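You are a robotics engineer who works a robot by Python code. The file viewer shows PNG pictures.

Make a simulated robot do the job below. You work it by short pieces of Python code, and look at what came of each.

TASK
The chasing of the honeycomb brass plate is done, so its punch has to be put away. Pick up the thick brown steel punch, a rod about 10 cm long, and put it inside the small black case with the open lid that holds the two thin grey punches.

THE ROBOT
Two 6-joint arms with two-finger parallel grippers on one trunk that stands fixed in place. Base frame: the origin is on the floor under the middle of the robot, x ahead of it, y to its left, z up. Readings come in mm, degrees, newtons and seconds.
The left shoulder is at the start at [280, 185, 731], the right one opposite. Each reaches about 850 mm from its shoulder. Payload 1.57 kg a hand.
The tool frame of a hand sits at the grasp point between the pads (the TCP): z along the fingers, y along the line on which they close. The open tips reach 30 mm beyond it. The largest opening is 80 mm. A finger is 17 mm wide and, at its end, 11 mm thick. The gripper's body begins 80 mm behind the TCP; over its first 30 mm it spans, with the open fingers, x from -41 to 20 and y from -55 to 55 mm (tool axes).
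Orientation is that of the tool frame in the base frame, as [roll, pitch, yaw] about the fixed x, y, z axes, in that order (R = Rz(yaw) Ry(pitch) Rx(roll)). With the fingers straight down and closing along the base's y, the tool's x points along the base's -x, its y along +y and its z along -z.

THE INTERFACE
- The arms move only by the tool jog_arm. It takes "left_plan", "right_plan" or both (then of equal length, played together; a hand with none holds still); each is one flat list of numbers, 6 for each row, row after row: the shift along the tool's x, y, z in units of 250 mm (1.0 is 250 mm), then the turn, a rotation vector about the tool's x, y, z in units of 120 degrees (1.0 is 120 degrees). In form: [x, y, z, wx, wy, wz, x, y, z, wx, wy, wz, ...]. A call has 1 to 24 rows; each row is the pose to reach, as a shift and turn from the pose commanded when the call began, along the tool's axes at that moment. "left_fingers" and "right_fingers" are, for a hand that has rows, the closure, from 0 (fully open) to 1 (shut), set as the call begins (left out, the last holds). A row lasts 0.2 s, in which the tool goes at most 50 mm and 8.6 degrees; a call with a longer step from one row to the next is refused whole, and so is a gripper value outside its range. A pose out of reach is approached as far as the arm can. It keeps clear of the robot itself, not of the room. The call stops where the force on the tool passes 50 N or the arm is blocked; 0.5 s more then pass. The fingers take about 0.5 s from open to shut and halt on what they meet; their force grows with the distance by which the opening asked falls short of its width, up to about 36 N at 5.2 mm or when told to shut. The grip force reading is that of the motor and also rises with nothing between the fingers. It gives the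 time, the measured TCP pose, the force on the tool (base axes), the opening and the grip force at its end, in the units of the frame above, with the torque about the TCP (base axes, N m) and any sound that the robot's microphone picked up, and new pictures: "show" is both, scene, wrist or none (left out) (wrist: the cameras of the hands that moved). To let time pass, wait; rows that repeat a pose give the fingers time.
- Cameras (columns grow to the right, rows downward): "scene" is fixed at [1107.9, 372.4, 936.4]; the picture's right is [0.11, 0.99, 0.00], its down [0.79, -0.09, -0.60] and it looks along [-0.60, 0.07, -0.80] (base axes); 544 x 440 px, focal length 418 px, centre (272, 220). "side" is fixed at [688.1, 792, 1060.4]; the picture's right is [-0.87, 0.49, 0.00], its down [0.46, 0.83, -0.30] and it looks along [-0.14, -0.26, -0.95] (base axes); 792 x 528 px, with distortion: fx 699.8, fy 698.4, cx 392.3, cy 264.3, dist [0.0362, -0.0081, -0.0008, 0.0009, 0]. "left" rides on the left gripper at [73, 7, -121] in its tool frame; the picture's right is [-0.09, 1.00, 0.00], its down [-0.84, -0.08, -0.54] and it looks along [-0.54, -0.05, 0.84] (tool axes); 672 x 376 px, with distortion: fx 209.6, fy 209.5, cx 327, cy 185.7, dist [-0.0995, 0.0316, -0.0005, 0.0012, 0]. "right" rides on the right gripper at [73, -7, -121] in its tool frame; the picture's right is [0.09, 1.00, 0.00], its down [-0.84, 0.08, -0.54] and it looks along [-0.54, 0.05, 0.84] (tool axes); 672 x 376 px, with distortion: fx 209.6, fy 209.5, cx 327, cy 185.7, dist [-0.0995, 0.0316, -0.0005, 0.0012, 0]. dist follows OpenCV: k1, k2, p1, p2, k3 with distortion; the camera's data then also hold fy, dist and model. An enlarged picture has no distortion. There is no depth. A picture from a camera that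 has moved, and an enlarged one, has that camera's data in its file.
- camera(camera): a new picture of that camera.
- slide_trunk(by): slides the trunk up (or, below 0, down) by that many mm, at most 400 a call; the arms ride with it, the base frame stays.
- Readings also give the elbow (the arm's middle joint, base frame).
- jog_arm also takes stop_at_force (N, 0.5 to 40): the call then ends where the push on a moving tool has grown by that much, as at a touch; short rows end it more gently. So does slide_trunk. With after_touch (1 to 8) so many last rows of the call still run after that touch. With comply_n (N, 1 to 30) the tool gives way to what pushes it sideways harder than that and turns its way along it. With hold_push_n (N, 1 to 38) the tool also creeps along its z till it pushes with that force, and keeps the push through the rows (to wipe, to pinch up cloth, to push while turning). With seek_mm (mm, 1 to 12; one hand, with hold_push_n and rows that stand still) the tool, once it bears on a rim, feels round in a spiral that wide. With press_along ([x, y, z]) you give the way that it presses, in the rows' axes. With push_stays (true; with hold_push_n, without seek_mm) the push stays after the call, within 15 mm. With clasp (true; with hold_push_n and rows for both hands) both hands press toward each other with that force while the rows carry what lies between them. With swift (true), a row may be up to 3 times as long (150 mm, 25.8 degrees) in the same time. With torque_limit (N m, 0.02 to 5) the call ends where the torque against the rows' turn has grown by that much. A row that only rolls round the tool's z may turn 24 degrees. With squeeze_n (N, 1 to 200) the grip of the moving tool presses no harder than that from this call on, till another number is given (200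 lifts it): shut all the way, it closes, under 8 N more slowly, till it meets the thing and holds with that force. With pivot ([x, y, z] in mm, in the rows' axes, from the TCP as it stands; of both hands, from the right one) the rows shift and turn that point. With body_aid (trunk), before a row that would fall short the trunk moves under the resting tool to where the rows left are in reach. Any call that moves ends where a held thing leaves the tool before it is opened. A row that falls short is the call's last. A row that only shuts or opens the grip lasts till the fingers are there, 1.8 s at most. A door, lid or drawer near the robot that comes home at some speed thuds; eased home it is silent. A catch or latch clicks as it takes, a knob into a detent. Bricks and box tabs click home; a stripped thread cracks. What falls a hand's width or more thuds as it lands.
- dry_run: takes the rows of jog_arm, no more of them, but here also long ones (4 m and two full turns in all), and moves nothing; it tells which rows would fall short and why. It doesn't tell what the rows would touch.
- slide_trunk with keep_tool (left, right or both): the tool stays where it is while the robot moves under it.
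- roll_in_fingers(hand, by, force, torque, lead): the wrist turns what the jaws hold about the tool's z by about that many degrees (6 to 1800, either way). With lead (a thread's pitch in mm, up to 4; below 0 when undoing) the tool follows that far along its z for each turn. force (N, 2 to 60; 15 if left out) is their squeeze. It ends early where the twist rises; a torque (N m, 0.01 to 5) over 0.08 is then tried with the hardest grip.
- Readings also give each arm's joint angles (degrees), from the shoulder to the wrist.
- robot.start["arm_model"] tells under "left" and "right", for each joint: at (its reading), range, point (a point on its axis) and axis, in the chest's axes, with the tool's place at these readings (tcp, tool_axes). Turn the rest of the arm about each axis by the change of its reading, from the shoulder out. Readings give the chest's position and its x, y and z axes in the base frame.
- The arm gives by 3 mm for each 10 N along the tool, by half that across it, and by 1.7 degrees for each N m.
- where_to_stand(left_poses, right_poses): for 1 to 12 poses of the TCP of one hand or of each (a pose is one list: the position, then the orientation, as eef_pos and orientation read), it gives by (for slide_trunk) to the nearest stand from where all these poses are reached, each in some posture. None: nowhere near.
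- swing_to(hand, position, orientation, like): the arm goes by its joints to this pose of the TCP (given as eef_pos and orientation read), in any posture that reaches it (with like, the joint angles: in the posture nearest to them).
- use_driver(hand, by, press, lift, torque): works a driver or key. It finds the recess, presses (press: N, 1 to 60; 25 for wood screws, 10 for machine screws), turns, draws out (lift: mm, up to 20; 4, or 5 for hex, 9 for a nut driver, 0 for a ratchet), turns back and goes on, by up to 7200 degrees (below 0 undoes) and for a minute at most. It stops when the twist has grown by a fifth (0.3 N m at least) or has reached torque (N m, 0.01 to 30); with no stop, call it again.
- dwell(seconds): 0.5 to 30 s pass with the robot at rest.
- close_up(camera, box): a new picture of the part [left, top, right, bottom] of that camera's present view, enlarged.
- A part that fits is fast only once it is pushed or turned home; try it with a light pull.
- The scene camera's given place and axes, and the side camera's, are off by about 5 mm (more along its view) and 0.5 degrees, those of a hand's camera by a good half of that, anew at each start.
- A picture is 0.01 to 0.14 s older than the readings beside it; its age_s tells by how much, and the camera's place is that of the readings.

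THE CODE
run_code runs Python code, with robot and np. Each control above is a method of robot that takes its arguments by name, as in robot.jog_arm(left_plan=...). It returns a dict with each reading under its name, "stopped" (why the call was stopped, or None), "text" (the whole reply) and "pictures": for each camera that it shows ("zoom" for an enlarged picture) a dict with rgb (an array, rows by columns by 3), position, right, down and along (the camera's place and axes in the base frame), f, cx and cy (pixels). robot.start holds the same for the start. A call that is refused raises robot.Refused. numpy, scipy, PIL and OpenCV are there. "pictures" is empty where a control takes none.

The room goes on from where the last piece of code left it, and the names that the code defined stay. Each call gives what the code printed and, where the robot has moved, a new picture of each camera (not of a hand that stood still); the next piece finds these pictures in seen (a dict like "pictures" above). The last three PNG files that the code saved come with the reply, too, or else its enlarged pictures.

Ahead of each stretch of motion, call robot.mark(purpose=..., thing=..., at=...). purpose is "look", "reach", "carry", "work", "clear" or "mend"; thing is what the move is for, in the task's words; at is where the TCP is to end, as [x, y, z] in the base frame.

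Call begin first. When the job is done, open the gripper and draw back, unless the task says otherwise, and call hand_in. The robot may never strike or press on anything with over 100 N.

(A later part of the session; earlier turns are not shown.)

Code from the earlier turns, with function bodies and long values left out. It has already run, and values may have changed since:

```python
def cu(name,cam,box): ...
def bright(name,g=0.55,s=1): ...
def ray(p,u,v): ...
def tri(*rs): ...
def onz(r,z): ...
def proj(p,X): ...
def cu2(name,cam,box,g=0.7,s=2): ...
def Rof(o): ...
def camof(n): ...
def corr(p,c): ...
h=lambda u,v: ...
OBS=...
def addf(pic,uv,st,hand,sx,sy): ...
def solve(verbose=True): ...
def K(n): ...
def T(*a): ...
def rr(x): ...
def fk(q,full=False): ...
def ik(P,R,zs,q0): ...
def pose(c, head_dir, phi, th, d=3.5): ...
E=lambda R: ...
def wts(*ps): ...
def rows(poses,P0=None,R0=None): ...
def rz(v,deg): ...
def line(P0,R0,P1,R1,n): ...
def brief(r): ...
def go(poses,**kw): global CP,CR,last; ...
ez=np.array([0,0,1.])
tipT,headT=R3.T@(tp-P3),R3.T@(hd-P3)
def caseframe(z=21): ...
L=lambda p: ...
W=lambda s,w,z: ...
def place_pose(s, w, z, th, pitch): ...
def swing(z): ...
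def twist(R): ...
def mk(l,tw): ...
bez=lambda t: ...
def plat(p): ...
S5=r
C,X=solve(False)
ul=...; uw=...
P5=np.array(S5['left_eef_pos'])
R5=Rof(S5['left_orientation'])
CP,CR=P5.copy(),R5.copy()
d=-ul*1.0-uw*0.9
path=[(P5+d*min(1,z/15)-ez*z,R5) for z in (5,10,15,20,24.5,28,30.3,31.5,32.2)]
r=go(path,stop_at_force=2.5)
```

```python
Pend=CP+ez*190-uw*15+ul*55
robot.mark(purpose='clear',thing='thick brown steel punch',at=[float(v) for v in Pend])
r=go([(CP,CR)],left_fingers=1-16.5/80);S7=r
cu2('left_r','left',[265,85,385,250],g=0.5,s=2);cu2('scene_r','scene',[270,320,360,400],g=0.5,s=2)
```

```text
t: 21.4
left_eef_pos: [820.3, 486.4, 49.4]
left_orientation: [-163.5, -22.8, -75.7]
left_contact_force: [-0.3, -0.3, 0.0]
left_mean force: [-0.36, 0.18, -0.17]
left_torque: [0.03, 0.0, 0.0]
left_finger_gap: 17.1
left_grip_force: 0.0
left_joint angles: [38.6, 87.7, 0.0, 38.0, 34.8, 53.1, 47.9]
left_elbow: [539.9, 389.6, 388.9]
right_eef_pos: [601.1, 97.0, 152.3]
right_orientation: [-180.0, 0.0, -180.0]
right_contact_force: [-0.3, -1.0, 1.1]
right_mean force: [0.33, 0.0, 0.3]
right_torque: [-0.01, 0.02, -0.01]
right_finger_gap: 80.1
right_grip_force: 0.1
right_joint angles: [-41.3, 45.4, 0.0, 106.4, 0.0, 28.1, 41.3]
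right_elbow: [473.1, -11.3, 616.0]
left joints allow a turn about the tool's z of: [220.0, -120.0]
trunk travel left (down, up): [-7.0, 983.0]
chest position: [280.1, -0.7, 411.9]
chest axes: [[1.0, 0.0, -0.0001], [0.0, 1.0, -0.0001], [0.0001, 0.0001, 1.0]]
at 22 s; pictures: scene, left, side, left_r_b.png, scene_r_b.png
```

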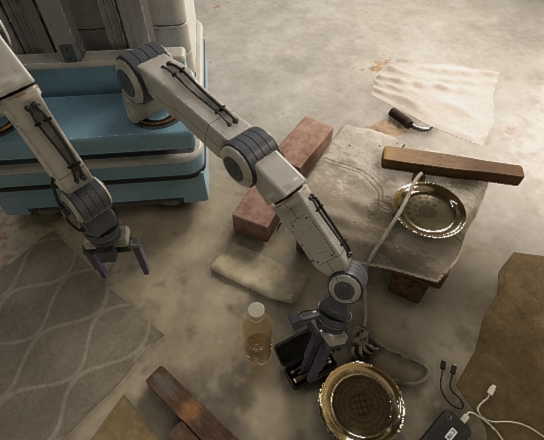

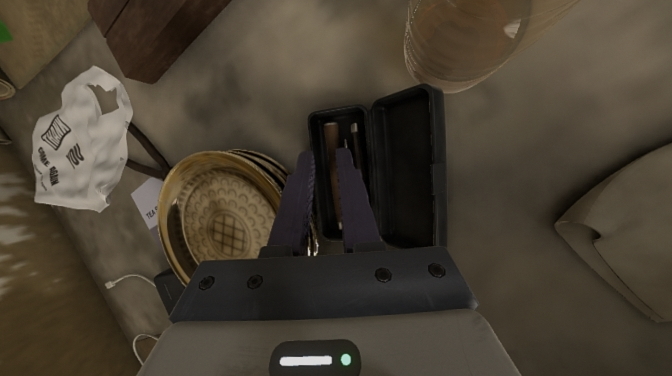

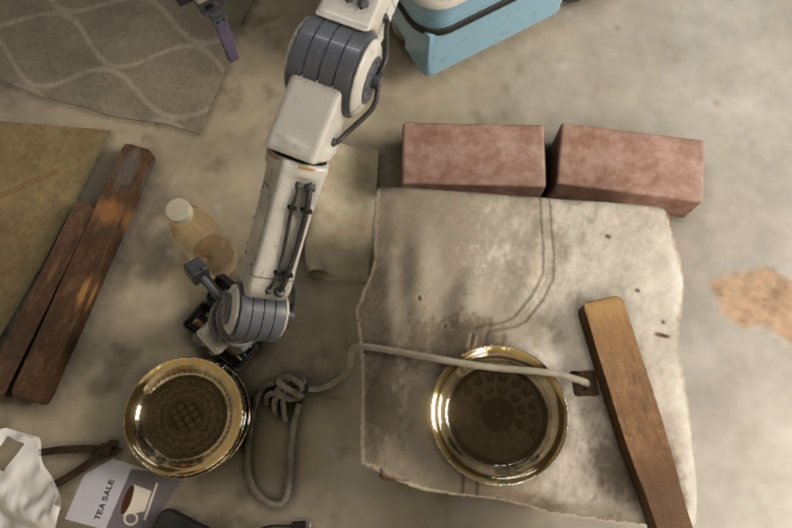

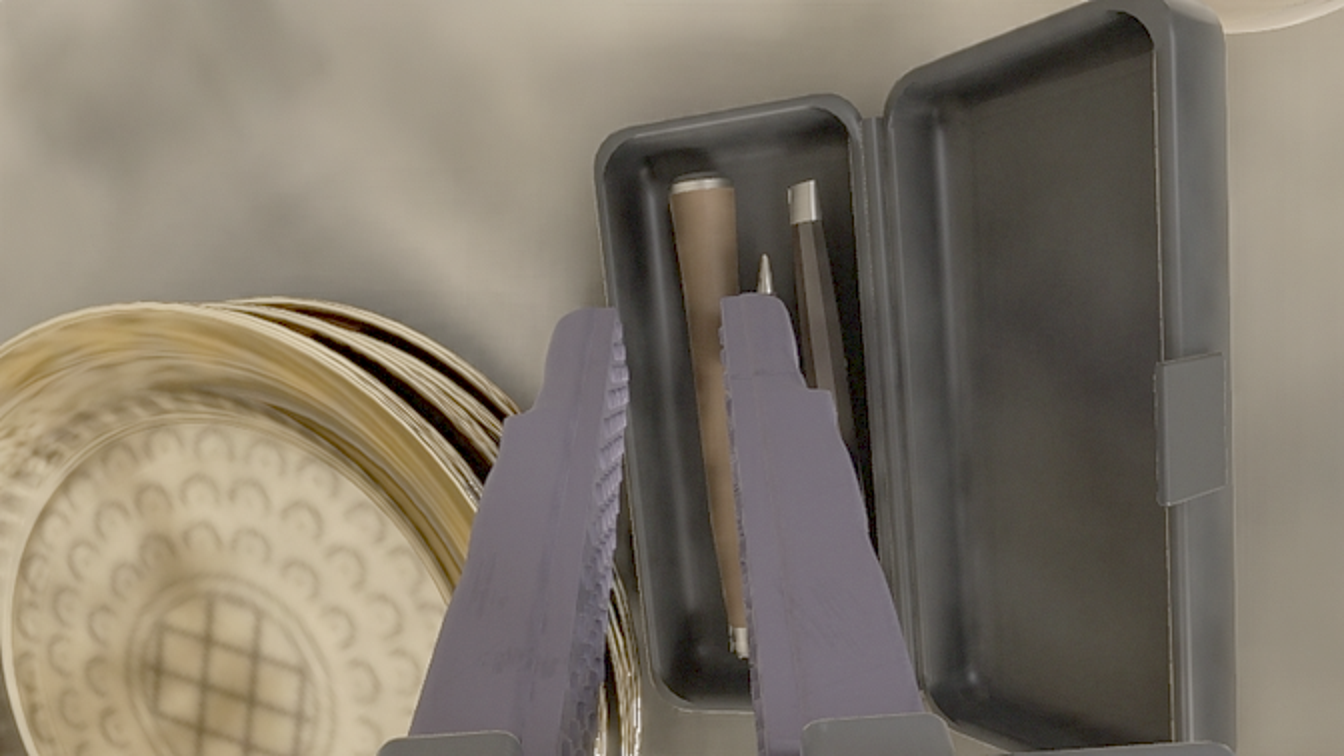

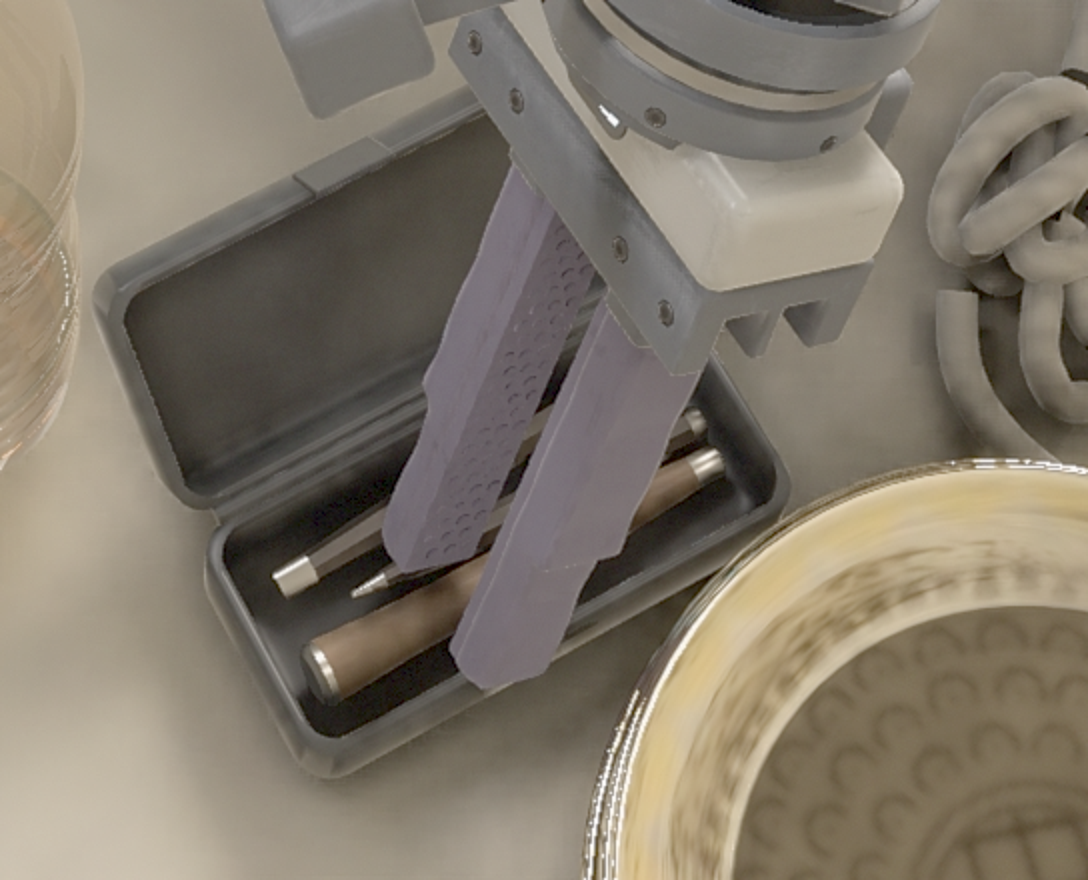

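```python
P0=CP.copy();R0=CR.copy();D=Pend-P0
pa=[(P0+D*t,R0) for t in (0.05,0.18,0.36)];pb=[(P0+D*t,R0) for t in (0.54,0.74,0.91,1.0)]
t=robot.dry_run(left_plan=rows(pa+pb))['text'];print(t)
if t.startswith('every'):
    r=go(pa)
    if r['stopped'] is None: r=go(pb,left_fingers=0.0)
cu2('scene_end','scene',[262,318,352,396],g=0.55,s=2);cu2('side_end','side',[165,255,295,385],g=0.55,s=1);cu2('side_plate_end','side',[420,330,600,500],g=1,s=1)
```

```text
every row is in reach
t: 22.8
left_eef_pos: [809.3, 500.9, 116.2]
left_orientation: [-163.5, -22.8, -75.7]
left_contact_force: [1.2, 0.2, -0.2]
left_torque: [-0.02, -0.01, 0.02]
left_finger_gap: 17.1
left_grip_force: 0.1
left_joint angles: [40.5, 76.9, 0.0, 47.8, 34.2, 54.7, 47.0]
left_elbow: [529.7, 400.3, 451.1]
right_eef_pos: [601.1, 97.0, 152.3]
right_orientation: [-180.0, 0.0, -180.0]
right_contact_force: [-0.2, -0.1, 0.1]
right_torque: [0.01, -0.01, 0.02]
right_finger_gap: 80.1
right_grip_force: 0.0
right_joint angles: [-41.3, 45.4, 0.0, 106.4, 0.0, 28.1, 41.3]
right_elbow: [473.1, -11.3, 616.0]
left joints allow a turn about the tool's z of: [220.0, -120.0]
trunk travel left (down, up): [-7.0, 983.0]
chest position: [280.1, -0.7, 411.9]
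chest axes: [[1.0, 0.0, -0.0001], [0.0, 1.0, -0.0001], [0.0001, 0.0001, 1.0]]
t: 24.3
left_eef_pos: [788.6, 532.1, 239.3]
left_orientation: [-163.5, -22.8, -75.7]
left_contact_force: [0.7, 0.1, -0.4]
left_torque: [0.03, -0.01, -0.01]
left_finger_gap: 80.1
left_grip_force: 0.1
left_joint angles: [44.1, 64.1, 0.0, 49.6, 30.6, 65.6, 50.7]
left_elbow: [502.9, 403.8, 526.2]
right_eef_pos: [601.1, 97.0, 152.3]
right_orientation: [-180.0, 0.0, -180.0]
right_contact_force: [0.6, -0.3, 0.0]
right_torque: [-0.01, 0.0, 0.0]
right_finger_gap: 80.1
right_grip_force: 0.1
right_joint angles: [-41.3, 45.4, 0.0, 106.4, 0.0, 28.1, 41.3]
right_elbow: [473.1, -11.3, 616.0]
left joints allow a turn about the tool's z of: [220.0, -120.0]
trunk travel left (down, up): [-7.0, 983.0]
chest position: [280.1, -0.7, 411.9]
chest axes: [[1.0, 0.0, -0.0001], [0.0, 1.0, -0.0001], [0.0001, 0.0001, 1.0]]
at 24 s; pictures: scene, left, side, scene_end_b.png, side_end_b.png, side_plate_end_b.png
```

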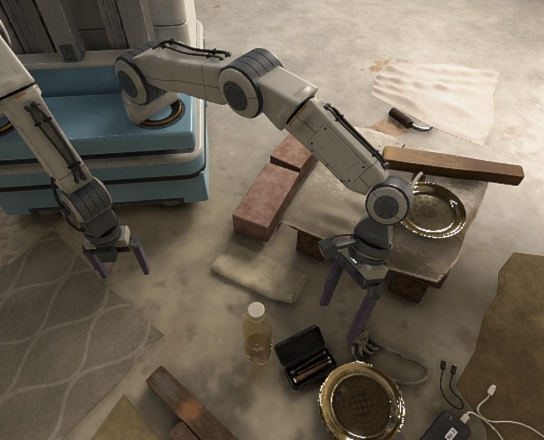

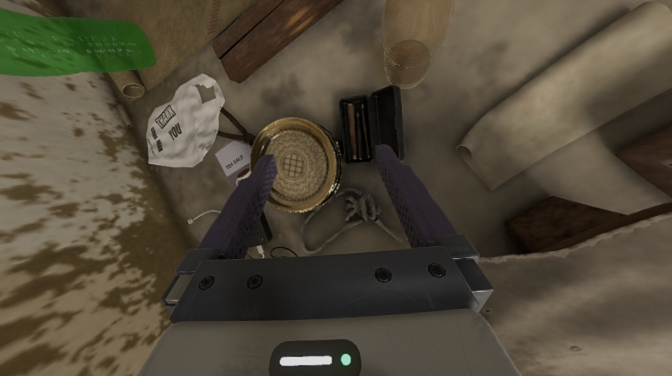

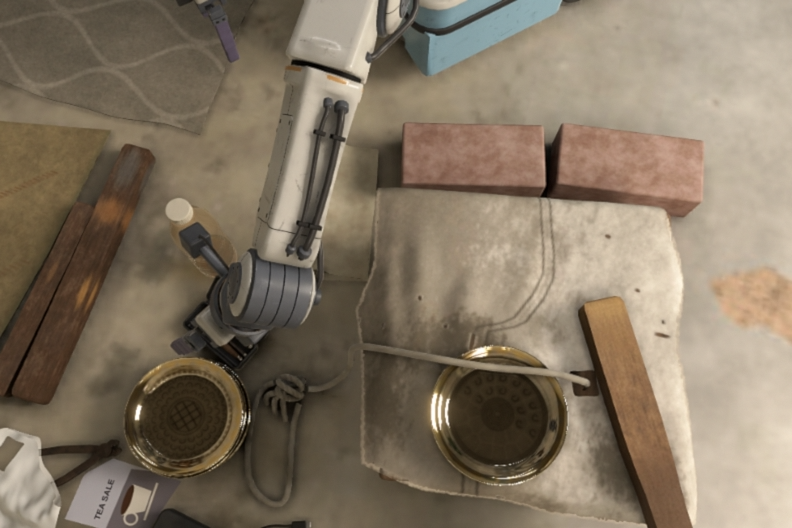

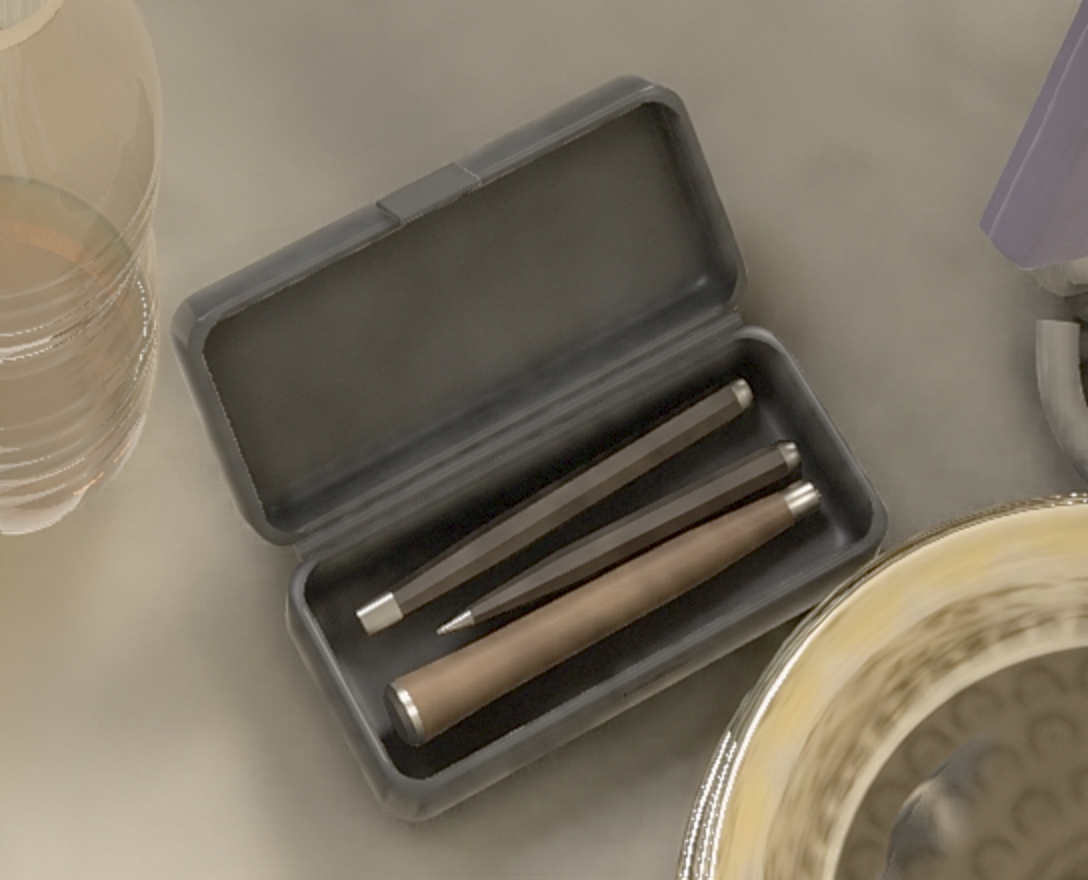

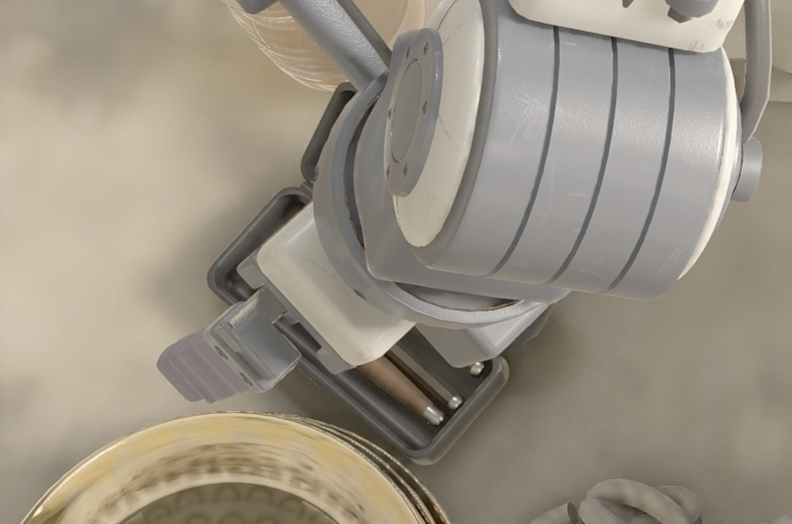

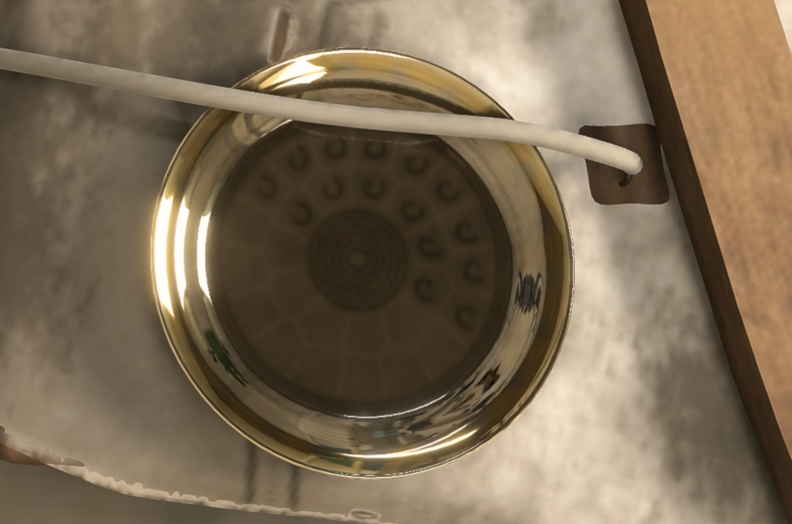

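Request:
hand_in()

```text
Handed in.
```

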